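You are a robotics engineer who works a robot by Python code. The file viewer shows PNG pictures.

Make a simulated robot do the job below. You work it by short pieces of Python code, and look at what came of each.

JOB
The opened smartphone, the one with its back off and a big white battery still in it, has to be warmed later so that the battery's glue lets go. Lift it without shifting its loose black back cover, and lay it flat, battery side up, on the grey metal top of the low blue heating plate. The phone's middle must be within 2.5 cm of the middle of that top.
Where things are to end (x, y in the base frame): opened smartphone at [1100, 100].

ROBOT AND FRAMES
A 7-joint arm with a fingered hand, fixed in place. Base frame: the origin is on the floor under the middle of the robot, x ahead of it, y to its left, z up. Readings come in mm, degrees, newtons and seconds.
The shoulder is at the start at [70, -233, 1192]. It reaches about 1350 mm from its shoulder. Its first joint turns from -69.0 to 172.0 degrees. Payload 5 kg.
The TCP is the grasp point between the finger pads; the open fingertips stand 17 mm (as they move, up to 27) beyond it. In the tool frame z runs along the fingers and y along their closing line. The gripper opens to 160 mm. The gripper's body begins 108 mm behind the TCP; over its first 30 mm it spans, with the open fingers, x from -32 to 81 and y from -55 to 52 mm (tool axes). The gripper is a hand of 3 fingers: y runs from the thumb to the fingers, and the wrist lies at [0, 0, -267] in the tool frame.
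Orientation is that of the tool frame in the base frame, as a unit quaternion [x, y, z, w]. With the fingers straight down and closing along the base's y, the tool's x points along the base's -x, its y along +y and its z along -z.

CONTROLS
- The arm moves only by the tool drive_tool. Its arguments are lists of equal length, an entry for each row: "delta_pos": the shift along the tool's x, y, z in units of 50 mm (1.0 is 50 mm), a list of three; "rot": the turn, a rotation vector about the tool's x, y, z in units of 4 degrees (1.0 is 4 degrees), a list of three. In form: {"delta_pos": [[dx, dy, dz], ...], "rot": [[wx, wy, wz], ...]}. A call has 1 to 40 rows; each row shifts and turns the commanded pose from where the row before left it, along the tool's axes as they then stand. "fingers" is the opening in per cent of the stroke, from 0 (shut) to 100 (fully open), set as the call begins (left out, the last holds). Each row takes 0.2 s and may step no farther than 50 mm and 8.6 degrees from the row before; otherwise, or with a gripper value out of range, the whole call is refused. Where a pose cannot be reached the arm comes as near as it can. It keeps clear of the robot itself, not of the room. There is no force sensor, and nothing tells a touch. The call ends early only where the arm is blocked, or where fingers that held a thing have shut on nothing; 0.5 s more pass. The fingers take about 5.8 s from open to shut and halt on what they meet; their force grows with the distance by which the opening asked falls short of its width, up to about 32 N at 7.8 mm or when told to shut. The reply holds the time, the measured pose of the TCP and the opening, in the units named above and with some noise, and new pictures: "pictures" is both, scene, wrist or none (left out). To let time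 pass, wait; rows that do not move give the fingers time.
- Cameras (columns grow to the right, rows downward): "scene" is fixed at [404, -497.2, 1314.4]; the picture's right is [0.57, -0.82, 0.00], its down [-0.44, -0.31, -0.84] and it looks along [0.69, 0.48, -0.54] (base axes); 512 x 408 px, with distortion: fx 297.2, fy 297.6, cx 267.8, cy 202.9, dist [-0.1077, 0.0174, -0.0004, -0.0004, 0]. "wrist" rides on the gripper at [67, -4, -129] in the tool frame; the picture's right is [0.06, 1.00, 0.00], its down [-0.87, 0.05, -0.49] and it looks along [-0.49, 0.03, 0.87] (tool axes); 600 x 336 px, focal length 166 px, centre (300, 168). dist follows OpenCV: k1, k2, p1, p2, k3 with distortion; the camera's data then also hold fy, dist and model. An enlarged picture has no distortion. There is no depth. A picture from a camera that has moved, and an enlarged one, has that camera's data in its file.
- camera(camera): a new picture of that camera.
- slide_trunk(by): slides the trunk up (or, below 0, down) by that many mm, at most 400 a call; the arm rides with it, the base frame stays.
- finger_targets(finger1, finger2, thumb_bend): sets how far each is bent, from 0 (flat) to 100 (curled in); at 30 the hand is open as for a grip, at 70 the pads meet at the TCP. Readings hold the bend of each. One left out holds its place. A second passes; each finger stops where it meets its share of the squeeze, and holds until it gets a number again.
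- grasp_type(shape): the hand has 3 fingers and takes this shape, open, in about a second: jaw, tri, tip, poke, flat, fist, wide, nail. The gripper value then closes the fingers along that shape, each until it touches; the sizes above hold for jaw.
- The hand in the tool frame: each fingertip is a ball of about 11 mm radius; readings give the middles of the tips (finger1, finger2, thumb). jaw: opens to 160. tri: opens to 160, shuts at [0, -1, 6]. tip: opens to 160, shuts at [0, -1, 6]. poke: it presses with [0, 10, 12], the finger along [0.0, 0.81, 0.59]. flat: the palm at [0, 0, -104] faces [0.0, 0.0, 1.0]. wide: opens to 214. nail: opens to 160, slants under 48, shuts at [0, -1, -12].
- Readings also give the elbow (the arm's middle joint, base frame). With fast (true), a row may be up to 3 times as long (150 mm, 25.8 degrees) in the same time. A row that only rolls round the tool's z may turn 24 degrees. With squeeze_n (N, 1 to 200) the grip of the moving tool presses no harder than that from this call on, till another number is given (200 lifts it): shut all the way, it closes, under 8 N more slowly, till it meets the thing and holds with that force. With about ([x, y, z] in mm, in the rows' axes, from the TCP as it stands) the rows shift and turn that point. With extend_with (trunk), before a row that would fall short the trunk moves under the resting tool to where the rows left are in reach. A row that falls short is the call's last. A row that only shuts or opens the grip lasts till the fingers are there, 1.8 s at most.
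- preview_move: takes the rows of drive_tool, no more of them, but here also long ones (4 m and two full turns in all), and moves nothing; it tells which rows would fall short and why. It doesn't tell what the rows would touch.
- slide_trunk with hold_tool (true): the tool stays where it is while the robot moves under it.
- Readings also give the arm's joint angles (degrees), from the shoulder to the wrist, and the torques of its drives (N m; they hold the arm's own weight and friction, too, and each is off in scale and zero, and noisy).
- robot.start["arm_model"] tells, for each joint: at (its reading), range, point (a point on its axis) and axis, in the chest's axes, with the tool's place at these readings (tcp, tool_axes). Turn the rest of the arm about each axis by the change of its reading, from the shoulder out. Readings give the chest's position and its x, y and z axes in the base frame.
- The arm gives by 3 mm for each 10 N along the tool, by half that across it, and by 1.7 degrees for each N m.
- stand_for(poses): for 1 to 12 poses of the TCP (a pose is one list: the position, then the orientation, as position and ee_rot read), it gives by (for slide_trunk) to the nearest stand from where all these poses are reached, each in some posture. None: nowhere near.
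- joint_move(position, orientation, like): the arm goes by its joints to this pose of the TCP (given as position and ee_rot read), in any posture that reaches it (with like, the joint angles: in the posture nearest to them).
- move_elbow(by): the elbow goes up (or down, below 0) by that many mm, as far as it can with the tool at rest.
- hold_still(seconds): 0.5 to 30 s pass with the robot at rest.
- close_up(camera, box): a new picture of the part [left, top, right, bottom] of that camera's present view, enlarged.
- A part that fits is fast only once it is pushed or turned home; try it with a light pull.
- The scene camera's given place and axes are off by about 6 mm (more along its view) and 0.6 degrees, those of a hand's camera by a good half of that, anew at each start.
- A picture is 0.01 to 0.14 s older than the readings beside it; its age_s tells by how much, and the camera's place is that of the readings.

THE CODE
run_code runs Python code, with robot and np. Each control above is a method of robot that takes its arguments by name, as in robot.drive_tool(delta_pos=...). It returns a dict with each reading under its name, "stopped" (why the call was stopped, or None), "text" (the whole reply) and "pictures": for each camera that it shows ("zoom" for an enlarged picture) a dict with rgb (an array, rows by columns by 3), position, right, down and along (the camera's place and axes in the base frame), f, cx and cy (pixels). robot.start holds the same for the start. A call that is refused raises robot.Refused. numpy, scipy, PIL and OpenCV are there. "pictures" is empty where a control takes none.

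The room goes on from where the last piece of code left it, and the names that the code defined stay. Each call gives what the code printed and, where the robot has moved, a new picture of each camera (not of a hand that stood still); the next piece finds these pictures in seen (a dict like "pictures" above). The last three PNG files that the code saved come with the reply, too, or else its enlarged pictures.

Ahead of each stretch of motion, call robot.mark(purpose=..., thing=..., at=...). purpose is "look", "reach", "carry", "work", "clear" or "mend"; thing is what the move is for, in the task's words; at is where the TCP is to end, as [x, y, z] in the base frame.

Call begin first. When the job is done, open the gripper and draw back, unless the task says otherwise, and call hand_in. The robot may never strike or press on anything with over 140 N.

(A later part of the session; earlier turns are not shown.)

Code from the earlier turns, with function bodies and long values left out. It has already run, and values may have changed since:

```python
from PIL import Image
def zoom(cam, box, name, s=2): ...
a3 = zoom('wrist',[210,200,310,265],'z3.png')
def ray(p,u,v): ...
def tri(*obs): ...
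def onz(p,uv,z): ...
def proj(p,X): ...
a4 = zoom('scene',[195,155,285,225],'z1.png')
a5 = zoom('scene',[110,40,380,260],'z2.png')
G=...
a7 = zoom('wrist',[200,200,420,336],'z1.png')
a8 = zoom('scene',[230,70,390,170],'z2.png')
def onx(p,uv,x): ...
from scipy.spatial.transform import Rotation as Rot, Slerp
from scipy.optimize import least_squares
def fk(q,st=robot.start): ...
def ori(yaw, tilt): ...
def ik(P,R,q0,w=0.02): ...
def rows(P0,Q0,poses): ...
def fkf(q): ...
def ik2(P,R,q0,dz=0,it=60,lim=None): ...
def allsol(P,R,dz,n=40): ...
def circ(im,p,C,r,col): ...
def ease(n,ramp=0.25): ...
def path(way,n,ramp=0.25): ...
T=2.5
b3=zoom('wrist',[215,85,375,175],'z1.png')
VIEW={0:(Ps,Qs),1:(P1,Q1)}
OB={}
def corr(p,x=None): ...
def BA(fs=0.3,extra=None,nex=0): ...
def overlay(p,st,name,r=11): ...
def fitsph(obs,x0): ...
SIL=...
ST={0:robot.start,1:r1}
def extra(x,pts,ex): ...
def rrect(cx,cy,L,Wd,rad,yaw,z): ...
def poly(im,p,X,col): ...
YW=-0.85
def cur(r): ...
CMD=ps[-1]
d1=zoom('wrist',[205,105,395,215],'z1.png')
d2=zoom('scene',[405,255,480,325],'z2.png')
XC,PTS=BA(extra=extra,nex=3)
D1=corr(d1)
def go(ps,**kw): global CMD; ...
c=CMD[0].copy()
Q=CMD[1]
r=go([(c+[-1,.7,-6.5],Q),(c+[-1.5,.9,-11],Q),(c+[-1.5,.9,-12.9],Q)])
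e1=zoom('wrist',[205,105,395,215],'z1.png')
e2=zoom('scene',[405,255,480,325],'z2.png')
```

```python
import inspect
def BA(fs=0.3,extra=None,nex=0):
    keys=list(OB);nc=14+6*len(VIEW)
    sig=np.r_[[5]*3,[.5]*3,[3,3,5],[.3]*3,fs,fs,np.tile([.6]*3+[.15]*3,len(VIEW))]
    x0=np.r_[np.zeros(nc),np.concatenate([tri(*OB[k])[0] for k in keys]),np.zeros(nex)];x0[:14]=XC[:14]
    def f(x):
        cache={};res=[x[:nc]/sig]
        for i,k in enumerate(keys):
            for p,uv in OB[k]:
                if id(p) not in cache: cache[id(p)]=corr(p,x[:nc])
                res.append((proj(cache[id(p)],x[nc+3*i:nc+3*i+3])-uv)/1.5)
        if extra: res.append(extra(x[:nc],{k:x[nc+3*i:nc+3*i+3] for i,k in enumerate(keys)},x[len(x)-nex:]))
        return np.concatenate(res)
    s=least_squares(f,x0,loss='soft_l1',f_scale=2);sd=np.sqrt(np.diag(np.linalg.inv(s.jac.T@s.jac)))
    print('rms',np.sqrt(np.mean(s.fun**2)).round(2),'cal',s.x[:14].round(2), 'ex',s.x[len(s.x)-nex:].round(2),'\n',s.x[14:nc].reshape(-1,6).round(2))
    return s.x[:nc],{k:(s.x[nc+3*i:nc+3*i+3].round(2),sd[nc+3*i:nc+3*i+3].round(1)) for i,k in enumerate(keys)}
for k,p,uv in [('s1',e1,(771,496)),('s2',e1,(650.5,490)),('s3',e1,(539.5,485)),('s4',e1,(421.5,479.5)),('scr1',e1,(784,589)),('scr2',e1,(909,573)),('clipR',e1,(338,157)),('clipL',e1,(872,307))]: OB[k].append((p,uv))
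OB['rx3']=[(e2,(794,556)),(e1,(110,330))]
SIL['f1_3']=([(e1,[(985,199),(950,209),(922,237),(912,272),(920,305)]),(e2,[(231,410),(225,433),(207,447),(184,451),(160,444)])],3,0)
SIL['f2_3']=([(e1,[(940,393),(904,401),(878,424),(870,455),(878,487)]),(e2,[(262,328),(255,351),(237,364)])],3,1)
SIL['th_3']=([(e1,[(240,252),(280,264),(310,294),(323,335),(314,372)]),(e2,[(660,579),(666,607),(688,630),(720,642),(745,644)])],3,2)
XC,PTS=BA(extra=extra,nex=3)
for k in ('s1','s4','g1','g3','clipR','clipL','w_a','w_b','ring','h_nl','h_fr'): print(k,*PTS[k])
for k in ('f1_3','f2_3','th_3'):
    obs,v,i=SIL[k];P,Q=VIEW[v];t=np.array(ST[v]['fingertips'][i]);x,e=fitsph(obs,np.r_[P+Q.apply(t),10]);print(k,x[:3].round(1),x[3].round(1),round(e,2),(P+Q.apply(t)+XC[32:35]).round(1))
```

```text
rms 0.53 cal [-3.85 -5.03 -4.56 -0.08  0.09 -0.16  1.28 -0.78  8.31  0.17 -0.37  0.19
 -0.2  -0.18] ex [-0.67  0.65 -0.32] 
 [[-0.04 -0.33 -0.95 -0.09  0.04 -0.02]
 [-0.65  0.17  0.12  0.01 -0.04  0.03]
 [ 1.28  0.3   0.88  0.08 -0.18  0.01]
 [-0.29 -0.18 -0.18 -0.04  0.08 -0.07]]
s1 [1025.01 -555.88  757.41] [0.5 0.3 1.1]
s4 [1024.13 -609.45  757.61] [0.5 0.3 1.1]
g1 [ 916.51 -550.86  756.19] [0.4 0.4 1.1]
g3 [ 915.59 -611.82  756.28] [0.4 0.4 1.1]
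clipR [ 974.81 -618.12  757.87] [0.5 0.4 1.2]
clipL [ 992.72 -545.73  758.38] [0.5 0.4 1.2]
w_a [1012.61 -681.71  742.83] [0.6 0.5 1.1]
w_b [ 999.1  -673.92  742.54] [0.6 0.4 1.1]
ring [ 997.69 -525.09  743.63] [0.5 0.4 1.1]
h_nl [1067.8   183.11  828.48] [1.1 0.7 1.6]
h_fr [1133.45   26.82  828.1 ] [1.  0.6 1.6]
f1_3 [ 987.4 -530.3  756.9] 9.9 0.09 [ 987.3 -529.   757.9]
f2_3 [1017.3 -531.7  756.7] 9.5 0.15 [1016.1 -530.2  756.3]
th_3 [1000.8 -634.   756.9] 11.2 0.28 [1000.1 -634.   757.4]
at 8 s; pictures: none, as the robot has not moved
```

```python
robot.mark(purpose='reach',thing='opened smartphone',at=[1002,-582,763])
r=go([CMD],fingers=0,squeeze_n=28);r4=r
f1=zoom('wrist',[205,105,395,215],'z1.png')
f2=zoom('scene',[393,280,480,355],'z2.png');f2['v']='s'
```

```text
time: 9.7
position: [1000.9, -582.0, 762.6]
ee_rot: [0.009, 1.0, 0.002, -0.022]
gripper_width: 69.0
shape: jaw
bend: [52.0, 52.0, 53.0]
fingertips: [[15.4, 45.9, 5.7], [-14.9, 46.5, 5.0], [0.5, -45.6, 4.2]]
joint angles: [95.2, 25.0, -142.0, 30.0, -67.4, 44.9, 12.2]
joint torques: [61.83, -2.25, 5.16, -10.78, -0.57, -1.01, 0.15]
elbow: [592.2, -449.7, 1211.2]
joints allow a turn about the tool's z of: [170.0, -190.0]
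trunk travel left (down, up): [-582.0, 358.0]
chest position: [6.7, -5.3, 1191.6]
chest axes: [[1.0, 0.0, -0.0057], [0.0, 1.0, 0.0043], [0.0057, -0.0043, 1.0]]
z1.png {'position': array([ 940.2, -583.8,  895. ]), 'right': array([-0.0434,  0.999 ,  0.006 ]), 'down': array([0.8909, 0.036 , 0.4528]), 'along': array([ 0.4521,  0.025 , -0.8916]), 'f': 1016.4, 'cx': 600.5, 'cy': 385.3, 'age_s': 0.038, 'rgb': (672, 1200, 3)}
z2.png {'position': array([ 404. , -497.2, 1314.4]), 'right': array([ 0.5724, -0.82  ,  0.    ]), 'down': array([-0.44  , -0.3071, -0.8439]), 'along': array([ 0.6919,  0.483 , -0.5366]), 'f': 2797.4, 'cx': -1186.7, 'cy': -745.1, 'age_s': 0.076, 'rgb': (820, 1024, 3)}
at 10 s; pictures: scene, wrist, z1.png, z2.png
```

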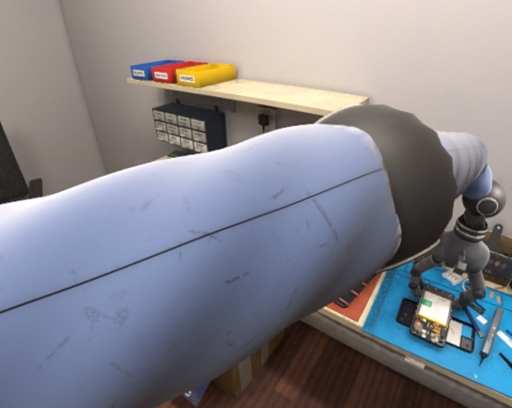

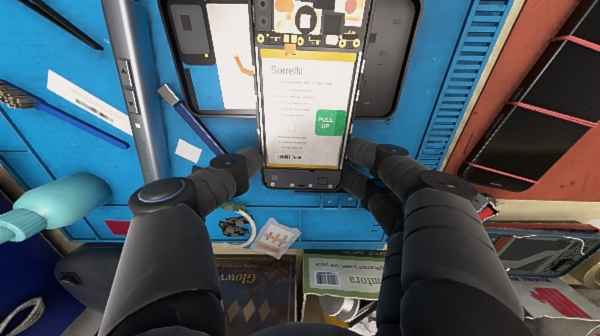

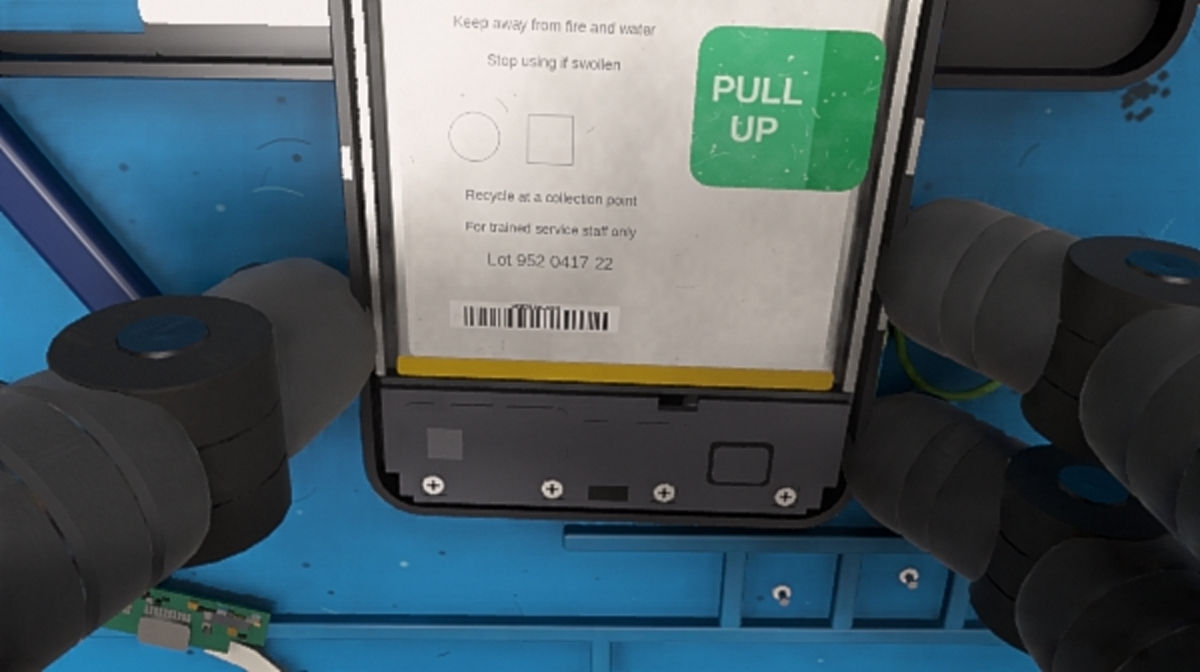

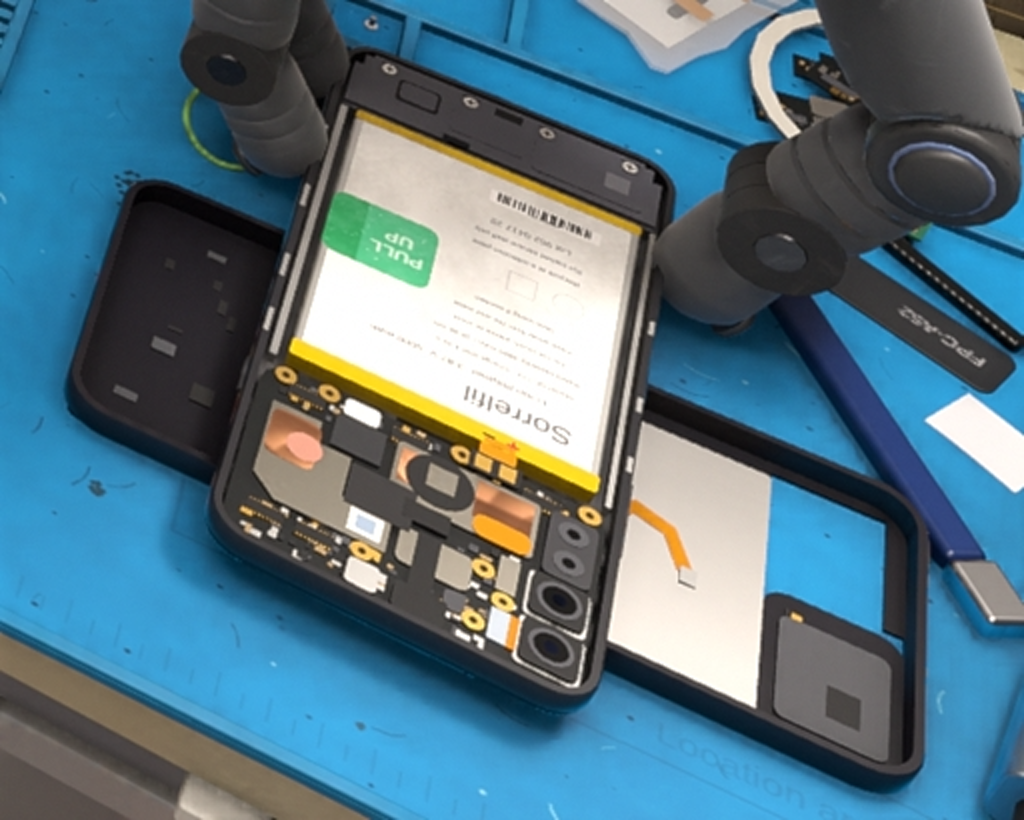

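```python
c=CMD[0].copy();Q=CMD[1]
robot.mark(purpose='carry',thing='opened smartphone',at=[1001,-582,793])
r=go([(c+[0,0,z],Q) for z in (2.5,7,14,23,30)]);r5=r;VIEW[4]=cur(r);ST[4]=r
g1=zoom('wrist',[205,105,395,215],'z1.png');g1['v']=4
g2=zoom('scene',[393,260,490,355],'z2.png');g2['v']='s'
g3=zoom('wrist',[205,0,395,110],'z3.png');g3['v']=4
```

```text
time: 12.0
position: [998.5, -579.7, 793.0]
ee_rot: [0.008, 1.0, -0.001, -0.02]
gripper_width: 68.9
shape: jaw
bend: [53.0, 52.0, 53.0]
fingertips: [[15.4, 45.9, 5.7], [-15.4, 45.0, 5.2], [0.5, -45.6, 4.2]]
joint angles: [98.4, 26.5, -140.5, 33.9, -69.4, 42.3, 12.2]
joint torques: [64.6, -3.79, 7.71, -11.89, -0.43, -0.38, 0.09]
elbow: [585.8, -460.6, 1236.8]
joints allow a turn about the tool's z of: [170.0, -190.0]
trunk travel left (down, up): [-582.0, 358.0]
chest position: [6.8, -5.8, 1191.6]
chest axes: [[1.0, 0.0001, -0.0058], [-0.0001, 1.0, 0.0047], [0.0058, -0.0047, 1.0]]
z1.png {'position': array([ 936.5, -583. ,  925. ]), 'right': array([-4.39e-02,  9.99e-01,  7.00e-04]), 'down': array([0.8898, 0.0389, 0.4547]), 'along': array([ 0.4543,  0.0207, -0.8907]), 'f': 1016.4, 'cx': 600.5, 'cy': 385.3, 'age_s': 0.02, 'rgb': (672, 1200, 3)}
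z2.png {'position': array([ 404. , -497.2, 1314.4]), 'right': array([ 0.5724, -0.82  ,  0.    ]), 'down': array([-0.44  , -0.3071, -0.8439]), 'along': array([ 0.6919,  0.483 , -0.5366]), 'f': 2239.6, 'cx': -892.3, 'cy': -440.3, 'age_s': 0.059, 'rgb': (820, 1024, 3)}
z3.png {'position': array([ 936.5, -583. ,  925. ]), 'right': array([-4.39e-02,  9.99e-01,  7.00e-04]), 'down': array([0.8898, 0.0389, 0.4547]), 'along': array([ 0.4543,  0.0207, -0.8907]), 'f': 1016.4, 'cx': 600.5, 'cy': 1026.9, 'age_s': 0.02, 'rgb': (672, 1200, 3)}
at 12 s; pictures: scene, wrist, z1.png, z2.png, z3.png
```

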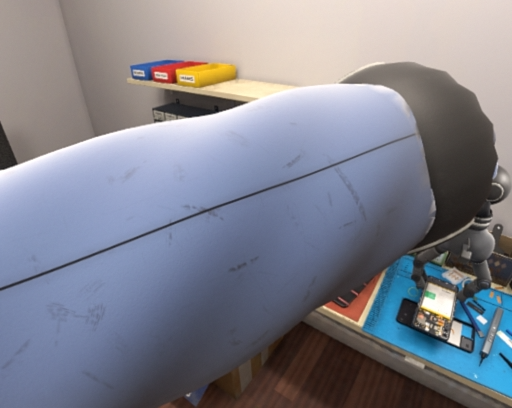

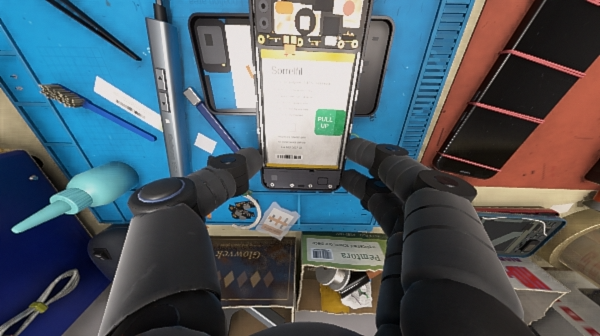

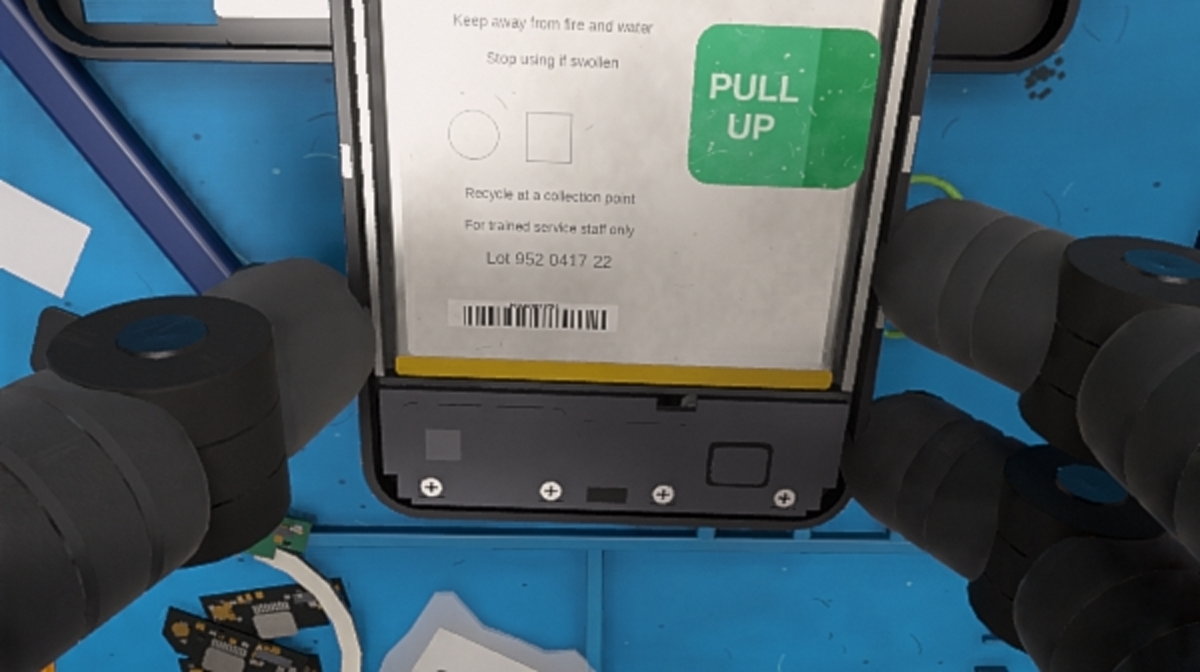

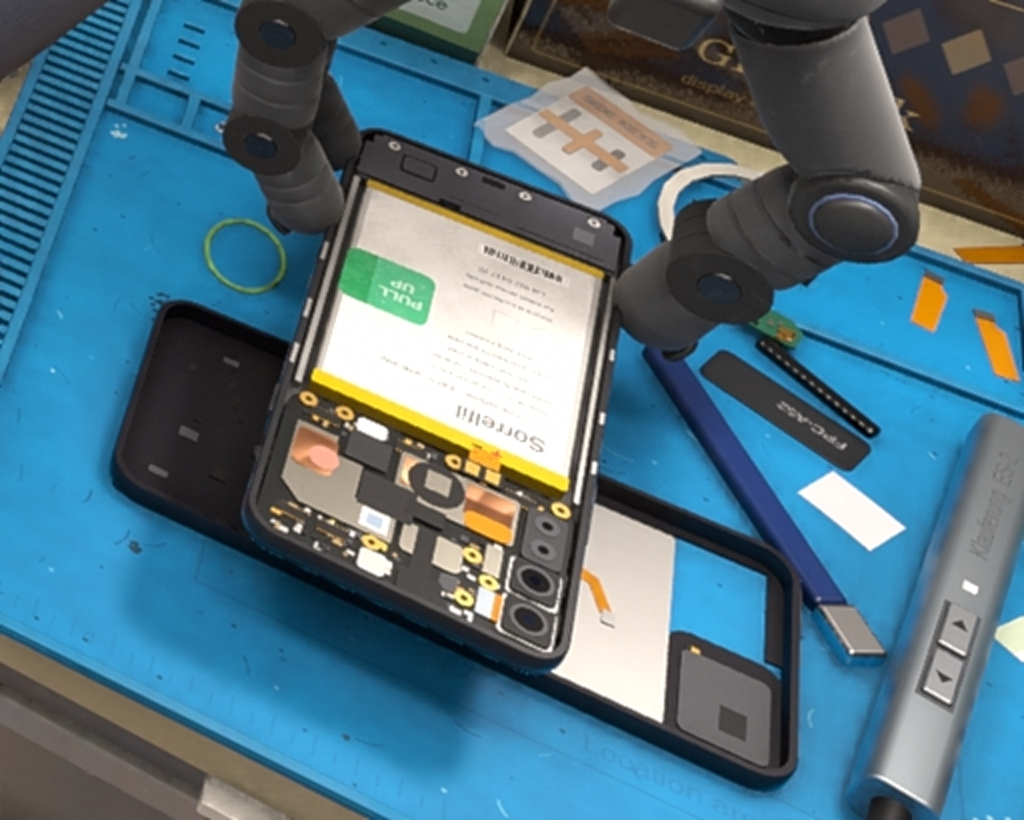

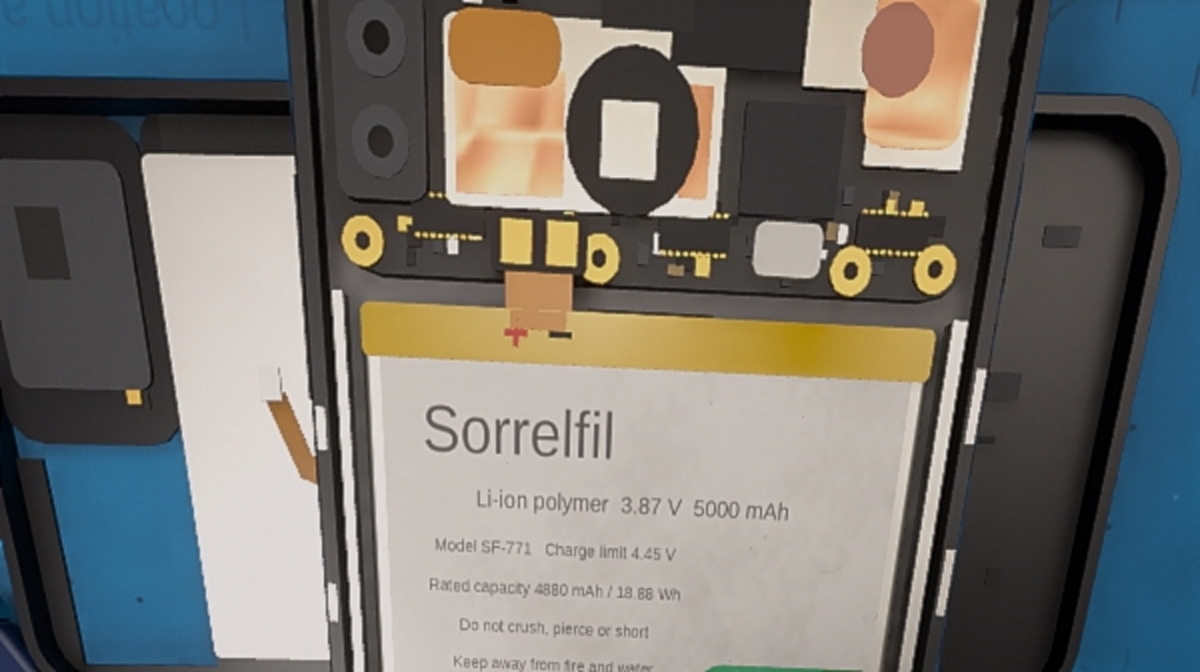

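```python
PC0=np.array([948.3,-581.4,750.3]);PR0=Rot.from_euler('z',-.85,degrees=True)   # bottom middle
MODEL={k:PR0.inv().apply(PTS[k][0]-PC0) for k in ('s1','s2','s3','s4','pink','l1','l2','g1','g2','g3')}
def phonefit(obs,c0,R0_):
    def f(x):
        R=Rot.from_rotvec(np.radians(x[3:]))*R0_
        return np.concatenate([proj(corr(p),x[:3]+R.apply(MODEL[k]))-uv for p,d in obs for k,uv in d.items()])
    s=least_squares(f,np.r_[c0,0,0,0]);R=Rot.from_rotvec(np.radians(s.x[3:]))*R0_
    print('phone',s.x[:3].round(1),R.as_euler('ZYX',degrees=True).round(2),'rms',np.sqrt(np.mean(s.fun**2)).round(2));return s.x[:3],R
oS=(g2,{'s1':(395,146),'s2':(461,172),'s3':(525,196),'s4':(594,223),'pink':(323,458),'g1':(309,399),'g2':(345,413),'g3':(561,511),'l1':(531,621),'l2':(537,580)})
oW=[(g1,{'s1':(784,497.5),'s2':(662.5,494),'s3':(550.5,491),'s4':(431,487)}),(g3,{'g1':(934.5,270),'g2':(850,271),'g3':(362.5,240.5),'pink':(898,48)})]
P5,Q5=cur(r5)
for o in ([oS]+oW,oW):
    pc,pr=phonefit(o,PC0+[0,0,30],PR0);print(Q5.inv().apply(pc-P5).round(1))
A8=corr(a8);A5=corr(a5);print(PTS['sock1'],PTS['sock2'])
for wx in (1268,1275,1282):
    B=onx(A8,(881,270),wx);Fr=onz(A8,(711,374),B[2]);print(wx,B,Fr,onx(A8,(707,413),Fr[0]),onz(A8,(0,254),B[2]),onz(A5,(83,155),B[2]))
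for k,(u,v) in G.items(): print(k,tri((corr(a4),u),(corr(a3),v)))
print('table/wall line',[onz(corr(a7),uv,740.5) for uv in [(560,279),(700,284),(830,290)]],[onz(corr(a4),uv,740.5) for uv in [(170,78),(340,130),(940,328)]])
b=onz(A5,(745,670),745);print('bottle',b,onx(A5,(757,527),b[0]))
c=CMD[0]
way=[[*c,YW,T],[985,-565,835,3,T],[935,-430,868,35,T],[895,-200,875,100,T],[900,20,872,160,T],[950,98,866,179,T],[1000,105,860,180,T]]
ps=path(way,30,0.2);rw=rows(*CMD,ps)
print(max(np.linalg.norm(d) for d in rw['delta_pos'])*50,max(np.linalg.norm(d) for d in rw['rot'])*4)
print(robot.preview_move(**rows(*CMD,ps+[(np.array([1030,105,841.]),ori(180,T))]))['text'])
q=np.array(r5['joint angles'])
for P,R in ps[::2]+[(np.array([1030,105,841.]),ori(180,T))]:
    q,e,pts=ik2(P,R,q);print(P.round(),q.round(),round(e,1),pts[4].round(),pts[5].round(),(P+R.apply([135,0,13])).round())
```

```text
phone [ 944.2 -579.5  779.3] [ 0.11 -1.12 -0.89] rms 2.31
[53.7 -0.6 15.8]
phone [ 943.9 -579.4  778.3] [ 0.05 -1.69 -0.34] rms 0.4
[54.  -0.6 16.9]
(array([1265.2 ,  148.27,  952.26]), array([1.9, 1.1, 2.2])) (array([1270.12,   67.58,  950.55]), array([1.8, 1. , 2.1]))
1268 [1268. -252. 1120.] [1065.3 -255.  1120. ] [1065.3 -255.5 1105.5] [1065.9   94.6 1120. ] [1071.5  635.8 1120. ]
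1275 [1275.  -250.  1118.4] [1070.9 -252.9 1118.4] [1070.9 -253.4 1103.8] [1071.5   99.6 1118.4] [1077.1  645.4 1118.4]
1282 [1282.  -248.  1116.9] [1076.1 -250.9 1116.9] [1076.1 -251.5 1102.2] [1076.7  104.4 1116.9] [1082.4  654.4 1116.9]
h_nl (array([1067.8,  183.2,  828.4]), [0.1, 0.1])
h_nr (array([1068.3,   26.9,  828.1]), [0.0, 0.0])
h_fl (array([1133.1,  183.1,  828.3]), [0.0, 0.0])
h_fr (array([1133.5,   26.9,  828. ]), [0.0, 0.0])
c_nl (array([1044.5,  204.7,  826.5]), [0.2, 0.2])
c_nr (array([1044.3,    6.1,  826.7]), [0.1, 0.1])
c_fl (array([1157.6,  204.6,  827.1]), [0.0, 0.0])
c_fr (array([1155.9,    4.8,  827.9]), [0.3, 0.3])
pcb (array([1003.7,  239.3,  740. ]), [0.1, 0.1])
table/wall line [array([1280.6,  258.6,  740.5]), array([1279.7,  382.3,  740.5]), array([1280.9,  498.4,  740.5])] [array([1276.3,  432.3,  740.5]), array([1278.9,  342.6,  740.5]), array([1277.9,   59.3,  740.5])]
bottle [1119.6 -165.   745. ] [1119.6 -164.   893.7]
37.5464399045457 8.933755336565675
every row is in reach
fingertips at the last pose, as now bent (base frame): [[1044.0, 60.0, 838.0], [1014.0, 60.0, 836.0], [1029.0, 151.0, 839.0]]
[1000. -581.  795.] [  96.   24. -144.   28.  -69.   48.   10.] 0.0 [1003. -511. 1124.] [1012. -581. 1061.] [ 865. -579.  787.]
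[ 991. -573.  822.] [ 100.   26. -140.   34.  -72.   43.    9.] 0.0 [ 995. -509. 1158.] [1003. -572. 1088.] [ 856. -576.  815.]
[ 974. -547.  846.] [ 104.   30. -136.   45.  -73.   36.    7.] 0.0 [ 975. -491. 1189.] [ 986. -545. 1112.] [ 840. -564.  839.]
[ 950. -484.  862.] [ 109.   32. -134.   59.  -71.   31.    3.] 0.0 [ 944. -435. 1210.] [ 961. -480. 1129.] [ 825. -535.  855.]
[ 932. -417.  869.] [ 112.   32. -134.   69.  -69.   28.   -4.] 0.0 [ 919. -371. 1218.] [ 941. -410. 1135.] [ 826. -501.  862.]
[ 917. -356.  872.] [ 114.   30. -134.   75.  -67.   27.  -13.] 0.0 [ 897. -312. 1222.] [ 923. -346. 1138.] [ 839. -467.  865.]
[ 904. -295.  874.] [ 115.   27. -134.   80.  -64.   26.  -23.] 0.0 [ 877. -253. 1224.] [ 907. -283. 1140.] [ 864. -424.  867.]
[ 896. -233.  875.] [ 116.   24. -134.   83.  -62.   26.  -34.] 0.0 [ 861. -195. 1225.] [ 896. -222. 1141.] [ 898. -369.  868.]
[ 895. -171.  875.] [ 117.   19. -135.   84.  -59.   27.  -46.] 0.0 [ 853. -137. 1224.] [ 891. -160. 1142.] [ 937. -300.  868.]
[ 896. -107.  874.] [ 117.   14. -135.   83.  -56.   28.  -58.] 0.0 [ 846.  -78. 1222.] [ 889.  -98. 1141.] [ 975. -217.  867.]
[897. -44. 873.] [ 117.    9. -136.   82.  -53.   30.  -70.] 0.0 [ 840.  -21. 1220.] [ 888.  -37. 1140.] [1006. -125.  866.]
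[900.  18. 872.] [ 117.    3. -137.   79.  -50.   32.  -82.] 0.0 [ 837.   34. 1216.] [ 889.   22. 1139.] [1027.  -29.  865.]
[928.  82. 868.] [ 116.   -4. -140.   71.  -46.   37.  -96.] 0.0 [ 857.   94. 1207.] [ 917.   83. 1135.] [1063.   71.  861.]
[967. 102. 864.] [ 113.   -8. -143.   61.  -45.   43. -102.] 0.0 [ 890.  116. 1197.] [ 955.  102. 1131.] [1102.  101.  857.]
[996. 105. 860.] [ 110.  -11. -146.   53.  -45.   47. -105.] 0.0 [ 915.  122. 1188.] [ 984.  105. 1127.] [1132.  105.  853.]
[1030.  105.  841.] [ 104.  -14. -147.   41.  -51.   50. -113.] 0.0 [ 949.  133. 1165.] [1018.  105. 1108.] [1165.  105.  834.]
at 12 s; pictures: scene, wrist
```

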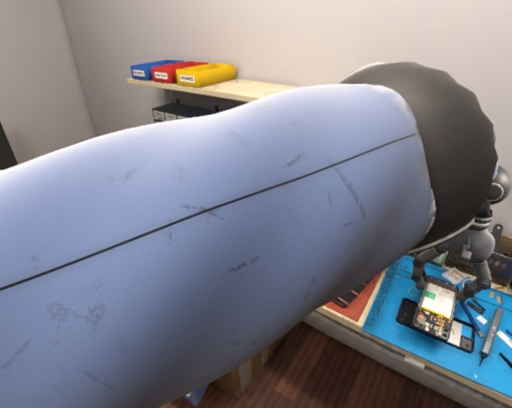

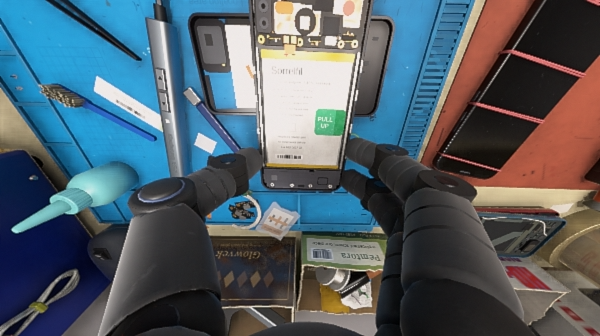

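```python
way=[[*c,YW,T],[985,-565,835,3,T],[935,-430,870,38,T],[897,-200,878,100,T],[905,15,876,158,2.8],[955,95,870,177,3],[1015,105,861,179,3]]
ps=path(way,33,0.2);rw=rows(*CMD,ps)
print(max(np.linalg.norm(d) for d in rw['delta_pos'])*50,max(np.linalg.norm(d) for d in rw['rot'])*4)
pv=robot.preview_move(**rows(*CMD,ps+[(np.array([1032,105,843.]),ori(179,3))]))['text'];print(pv);assert 'every row' in pv
robot.mark(purpose='carry',thing='opened smartphone',at=[1032,105,844])
r=go(ps);r6=r;VIEW[5]=cur(r);ST[5]=r
h1=zoom('wrist',[205,105,395,215],'z1.png');h1['v']=5
h2=zoom('scene',[185,145,285,225],'z2.png');h2['v']='s'
h3=zoom('wrist',[120,0,480,200],'z3.png');h3['v']=5
```

```text
35.354421919932875 8.181069280055924
every row is in reach
fingertips at the last pose, as now bent (base frame): [[1045.0, 59.0, 840.0], [1015.0, 60.0, 838.0], [1032.0, 150.0, 841.0]]
time: 19.7
position: [1012.8, 104.7, 862.5]
ee_rot: [1.0, -0.009, 0.025, 0.001]
gripper_width: 68.9
shape: jaw
bend: [53.0, 52.0, 53.0]
fingertips: [[15.4, 45.9, 5.7], [-15.4, 45.0, 5.2], [0.5, -45.6, 4.2]]
joint angles: [103.8, -9.7, -130.6, 42.2, -66.9, 37.7, -123.0]
joint torques: [65.33, 2.6, 9.7, -12.51, 0.15, -0.68, 0.2]
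elbow: [606.2, -111.1, 1298.1]
joints allow a turn about the tool's z of: [310.0, -60.0]
trunk travel left (down, up): [-582.0, 358.0]
chest position: [6.5, -1.7, 1190.2]
chest axes: [[1.0, 0.0, -0.0061], [0.0, 1.0, 0.0008], [0.0061, -0.0008, 1.0]]
z1.png {'position': array([1075.5,  109.5,  995.5]), 'right': array([ 0.0468, -0.9989,  0.0036]), 'down': array([-0.8941, -0.0403,  0.4461]), 'along': array([-0.4455, -0.0242, -0.895 ]), 'f': 1016.4, 'cx': 600.5, 'cy': 385.3, 'age_s': 0.028, 'rgb': (672, 1200, 3)}
z2.png {'position': array([ 404. , -497.2, 1314.4]), 'right': array([ 0.5724, -0.82  ,  0.    ]), 'down': array([-0.44  , -0.3071, -0.8439]), 'along': array([ 0.6919,  0.483 , -0.5366]), 'f': 3011.2, 'cx': 849.7, 'cy': 593.3, 'age_s': 0.067, 'rgb': (820, 1024, 3)}
z3.png {'position': array([1075.5,  109.5,  995.5]), 'right': array([ 0.0468, -0.9989,  0.0036]), 'down': array([-0.8941, -0.0403,  0.4461]), 'along': array([-0.4455, -0.0242, -0.895 ]), 'f': 554.6, 'cx': 600.5, 'cy': 560.5, 'age_s': 0.028, 'rgb': (672, 1200, 3)}
at 20 s; pictures: scene, wrist, z1.png, z2.png, z3.png
```

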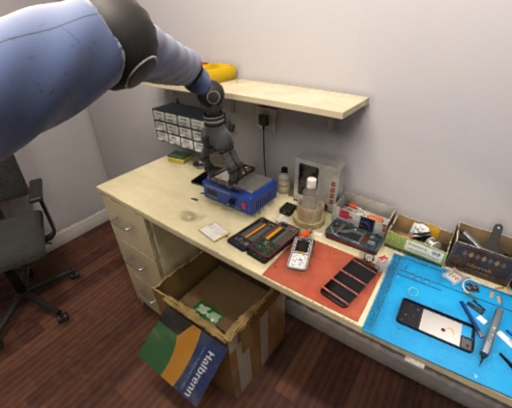

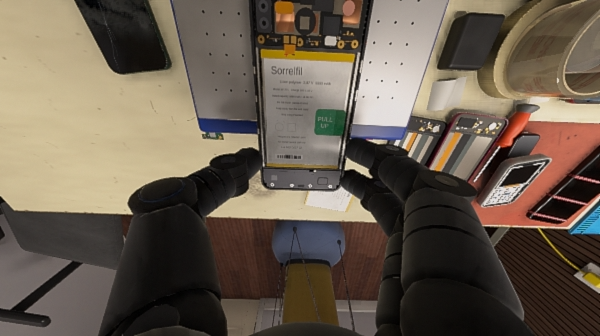

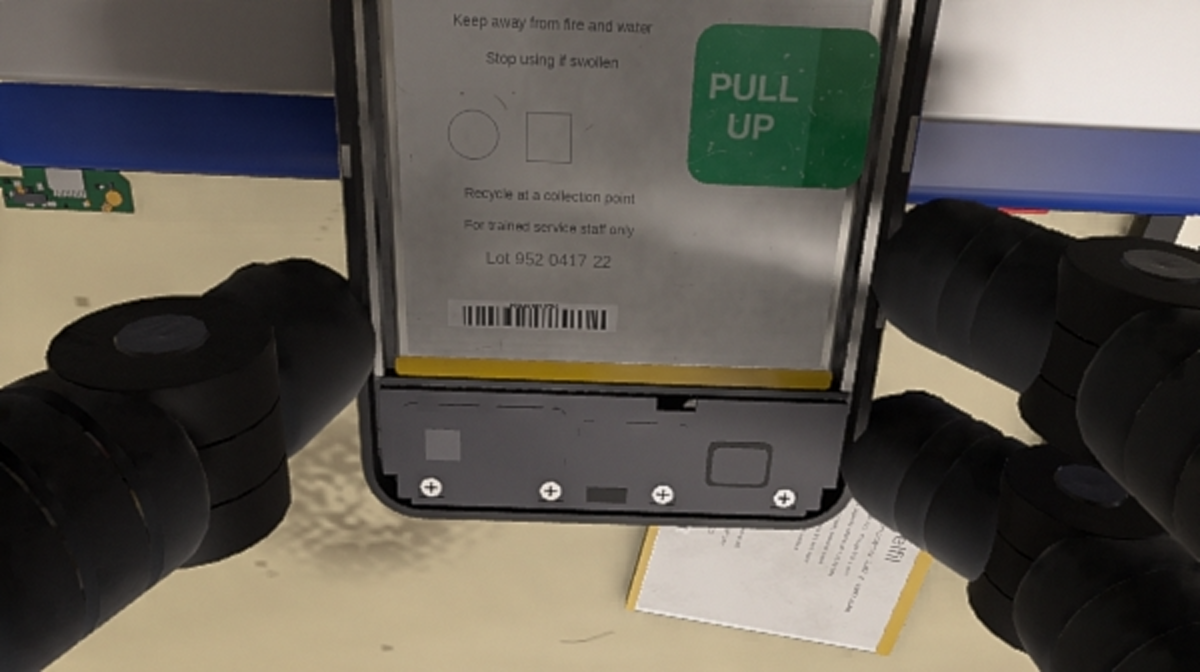

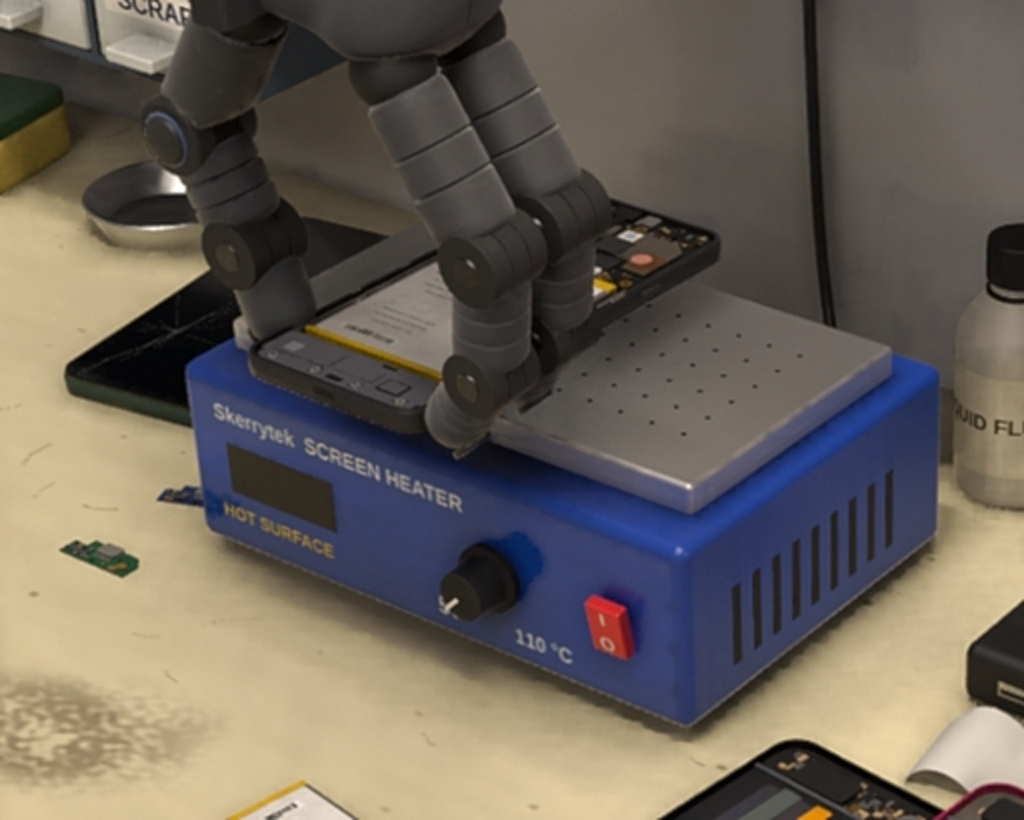

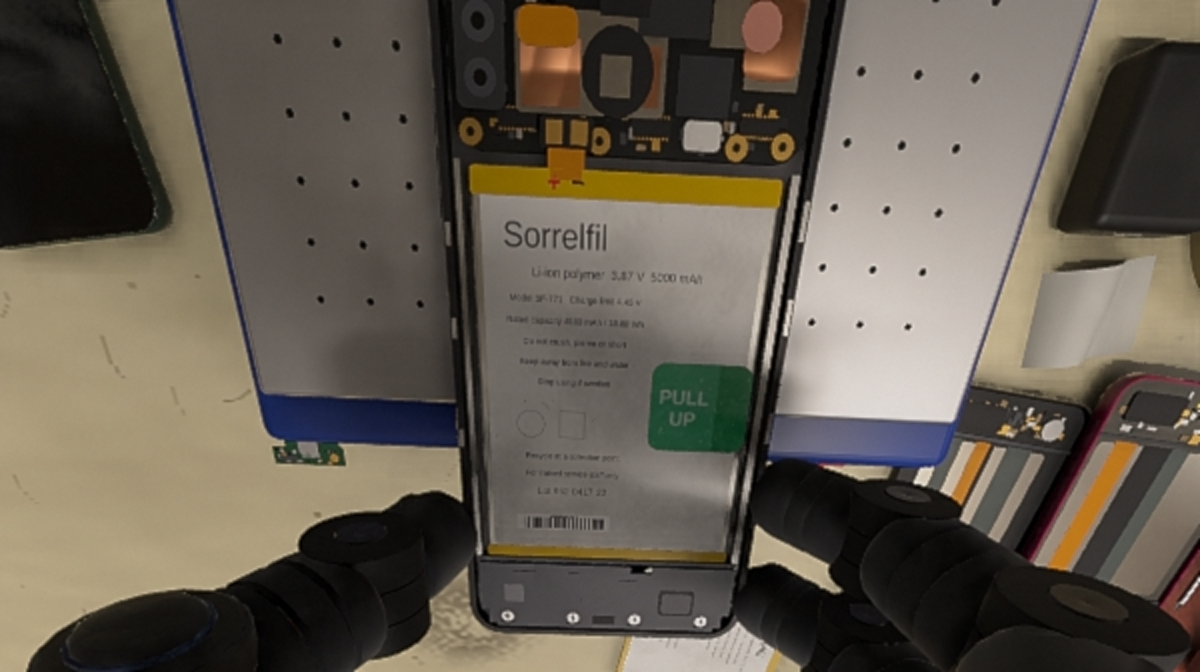

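```python
OB['h_nl'].append((h3,(320.5,299)));OB['h_nr'].append((h3,(908,326.5)))
OB['h_5r']=[(h2,(778,370)),(h3,(975.5,77))];OB['h_5l']=[(a4,(359,177)),(h3,(277.5,39))]
OB['h_n3']=[(h2,(620,411)),(h3,(811.5,322.5))]
OB['p_s1']=[(h2,(402,401)),(h1,(784,497.5))];OB['p_s2']=[(h2,(356,384)),(h1,(662.5,494))];OB['p_s3']=[(h2,(316,369)),(h1,(550.5,491))];OB['p_s4']=[(h2,(273,354)),(h1,(431,487))]
OB['p_pink']=[(h2,(641,260)),(h3,(762,26))]
XC,PTS=BA(extra=extra,nex=3)
for k in PTS:
    if k[:2] in('h_','p_') or k[:4]=='sock':print(k,*PTS[k])
P6,Q6=cur(r6)
oW=[(h1,{'s1':(784,497.5),'s2':(662.5,494),'s3':(550.5,491),'s4':(431,487)}),(h3,{'g1':(782,147),'g2':(736,148),'g3':(470.5,131),'pink':(762,26)})]
oS=[(h2,{'s1':(402,401),'s2':(356,384),'s3':(316,369),'s4':(273,354),'pink':(641,260)})]
pc,pr=phonefit(oW+oS,[1068,105,848],Rot.from_euler('z',180,degrees=True))
print('edge',[onz(corr(h3),uv,PTS['h_nl'][0][2]) for uv in [(262,393),(450,402),(780,415),(955,422)]])
print('tips',(P6+XC[44:47]+Q6.apply(r6['fingertips'])).round(1))
print('table/wall line',[onz(corr(a7),uv,740.5) for uv in [(560,279),(700,284)]])
B=onx(corr(a8),(881,270),1277);print(onz(corr(a8),(0,254),B[2]))
h4=zoom('scene',[160,50,260,140],'z1.png');h4['v']='s';im=(255*(h4['rgb']/255)**.7).astype(np.uint8)
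circ(im,corr(h4),P6+Q6.apply([0,0,-267]),40,(255,255,0));Image.fromarray(im).save('z1.png')
h5=zoom('scene',[393,280,480,355],'z2.png')
```

```text
rms 0.52 cal [-3.55 -4.94 -3.39 -0.13  0.16 -0.15  0.69 -0.65  8.16  0.2  -0.3   0.14
 -0.11 -0.27] ex [-0.68  0.61 -0.38] 
 [[-0.12 -0.16 -1.13 -0.08  0.08 -0.03]
 [-0.76  0.12 -0.01  0.   -0.03  0.02]
 [ 1.08  0.23  0.78  0.07 -0.16 -0.  ]
 [-0.49 -0.26 -0.27 -0.05  0.11 -0.08]
 [ 0.    0.   -0.    0.   -0.   -0.  ]
 [-0.45 -0.02  0.36 -0.01  0.07  0.06]]
h_nl [1068.39  183.46  827.36] [0.7 0.6 1.3]
h_nr [1068.83   27.23  827.31] [0.6 0.4 1.2]
h_fl [1133.4  183.4  827.4] [1.1 0.7 1.4]
h_fr [1133.68   27.08  827.31] [0.9 0.5 1.3]
sock1 [1265.78  148.77  951.19] [1.9 1.  1.7]
sock2 [1270.65   68.03  949.55] [1.8 0.9 1.6]
h_5r [1120.91   27.56  827.32] [0.7 0.5 1.3]
h_5l [1120.14  183.17  827.78] [0.7 0.8 1.5]
h_n3 [1068.69   53.52  827.39] [0.6 0.5 1.2]
p_s1 [992.71  78.35 857.89] [0.6 0.5 1.1]
p_s2 [992.57  96.93 858.1 ] [0.6 0.5 1.1]
p_s3 [992.45 113.89 858.27] [0.6 0.5 1.1]
p_s4 [992.2  131.98 858.11] [0.6 0.5 1.1]
p_pink [1118.76   82.69  853.97] [0.6 0.5 1.3]
phone [1068.6  105.5  849.1] [-179.64   -1.35   -0.3 ] rms 0.46
edge [array([1043.5,  204.2,  827.4]), array([1043.5,  151.4,  827.4]), array([1044.1,   57.1,  827.4]), array([1044.4,    6.4,  827.4])]
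tips [[1027.2   58.5  858. ]
 [ 996.4   59.9  857. ]
 [1013.9  150.2  858.6]]
table/wall line [array([1278.7,  259. ,  740.5]), array([1277.7,  382.4,  740.5])]
[1072.9  100.9 1117.5]
z1.png {'position': array([ 404. , -497.2, 1314.4]), 'right': array([ 0.5724, -0.82  ,  0.    ]), 'down': array([-0.44  , -0.3071, -0.8439]), 'along': array([ 0.6919,  0.483 , -0.5366]), 'f': 2527.6, 'cx': 1023.9000000000001, 'cy': 1356.3, 'age_s': 0.067, 'rgb': (820, 1024, 3)}
z2.png {'position': array([ 404. , -497.2, 1314.4]), 'right': array([ 0.5724, -0.82  ,  0.    ]), 'down': array([-0.44  , -0.3071, -0.8439]), 'along': array([ 0.6919,  0.483 , -0.5366]), 'f': 2797.4, 'cx': -1186.7, 'cy': -745.1, 'age_s': 0.067, 'rgb': (820, 1024, 3)}
at 20 s; pictures: z1.png, z2.png
```

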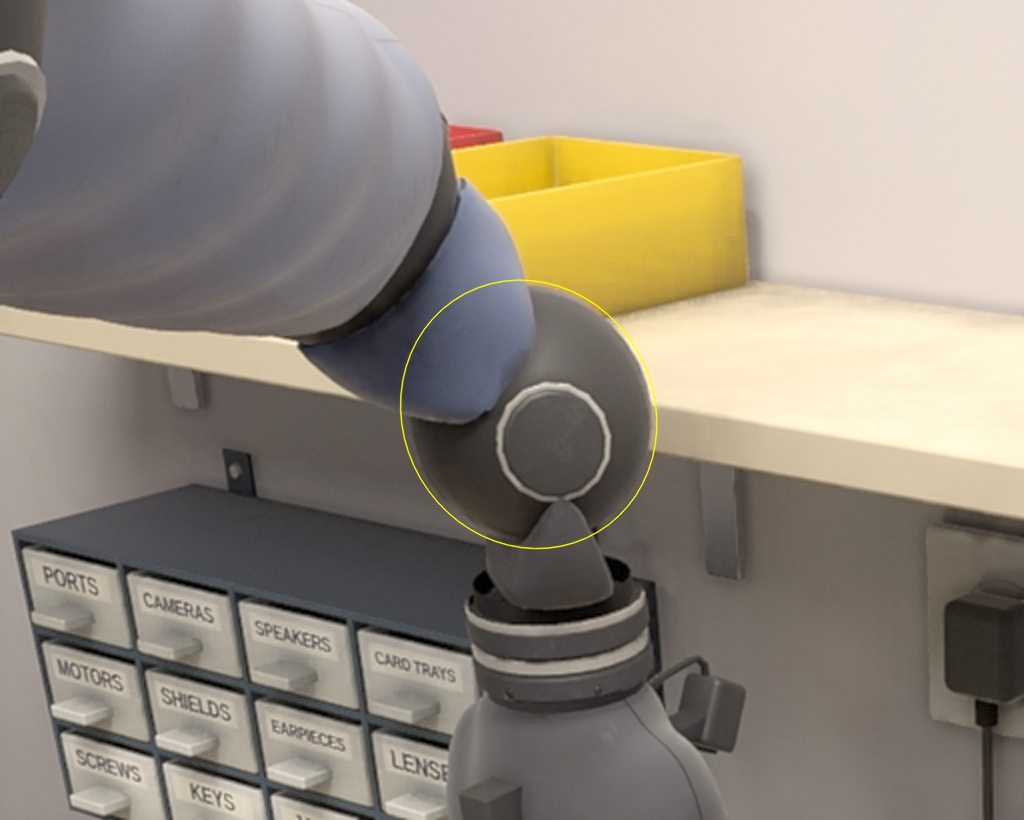

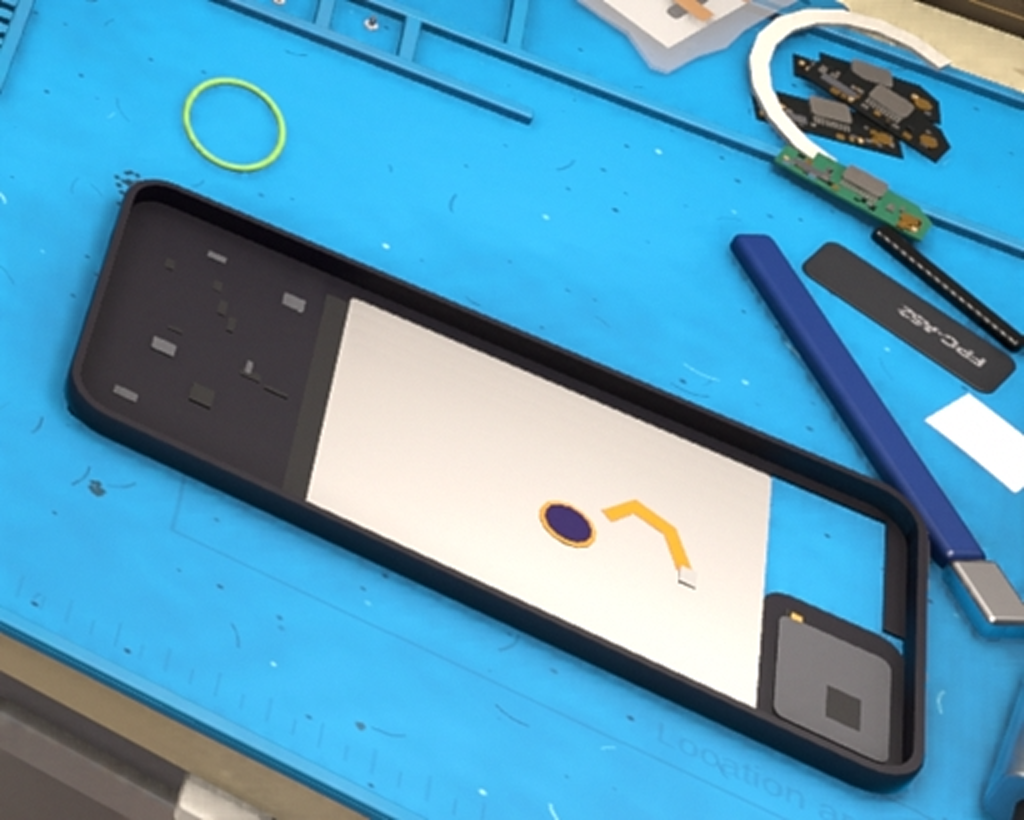

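```python
c=CMD[0].copy();Q=CMD[1]
robot.mark(purpose='carry',thing='opened smartphone',at=[1033,105,843])
ps=[(c+d,Q) for d in ([5,0,-2],[12,0,-6],[18,0,-11],[20,0,-15],[20,0,-18],[20,0,-19.5])]
r=go(ps);r7=r;VIEW[6]=cur(r);ST[6]=r
i2=zoom('scene',[195,155,285,225],'z2.png');i2['v']='s'
i3=zoom('wrist',[120,0,480,200],'z3.png');i3['v']=6
Image.fromarray((255*(i2['rgb']/255)**.65).astype(np.uint8)).save('z2.png')
```

```text
time: 21.3
position: [1034.4, 105.4, 845.5]
ee_rot: [1.0, -0.01, 0.029, 0.003]
gripper_width: 68.9
shape: jaw
bend: [53.0, 52.0, 53.0]
fingertips: [[15.4, 45.9, 5.7], [-15.4, 45.0, 5.2], [0.5, -45.6, 4.2]]
joint angles: [100.8, -13.3, -135.8, 33.7, -66.1, 42.3, -125.6]
joint torques: [60.84, 2.71, 6.62, -11.91, 0.12, -0.31, 0.22]
elbow: [605.3, -77.0, 1262.7]
joints allow a turn about the tool's z of: [310.0, -60.0]
trunk travel left (down, up): [-582.0, 358.0]
chest position: [7.2, -0.2, 1191.3]
chest axes: [[1.0, 0.0, -0.0057], [0.0, 1.0, 0.0008], [0.0057, -0.0008, 1.0]]
z2.png {'position': array([ 404. , -497.2, 1314.4]), 'right': array([ 0.5724, -0.82  ,  0.    ]), 'down': array([-0.44  , -0.3071, -0.8439]), 'along': array([ 0.6919,  0.483 , -0.5366]), 'f': 3355.0, 'cx': 829.7, 'cy': 556.3, 'age_s': 0.06, 'rgb': (820, 1024, 3)}
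z3.png {'position': array([1094.4,  109.9,  978.1]), 'right': array([ 0.0429, -0.999 ,  0.0094]), 'down': array([-0.8966, -0.0342,  0.4416]), 'along': array([-0.4409, -0.0274, -0.8971]), 'f': 554.6, 'cx': 600.5, 'cy': 560.5, 'age_s': 0.021, 'rgb': (672, 1200, 3)}
at 21 s; pictures: scene, wrist, z3.png, z2.png
```

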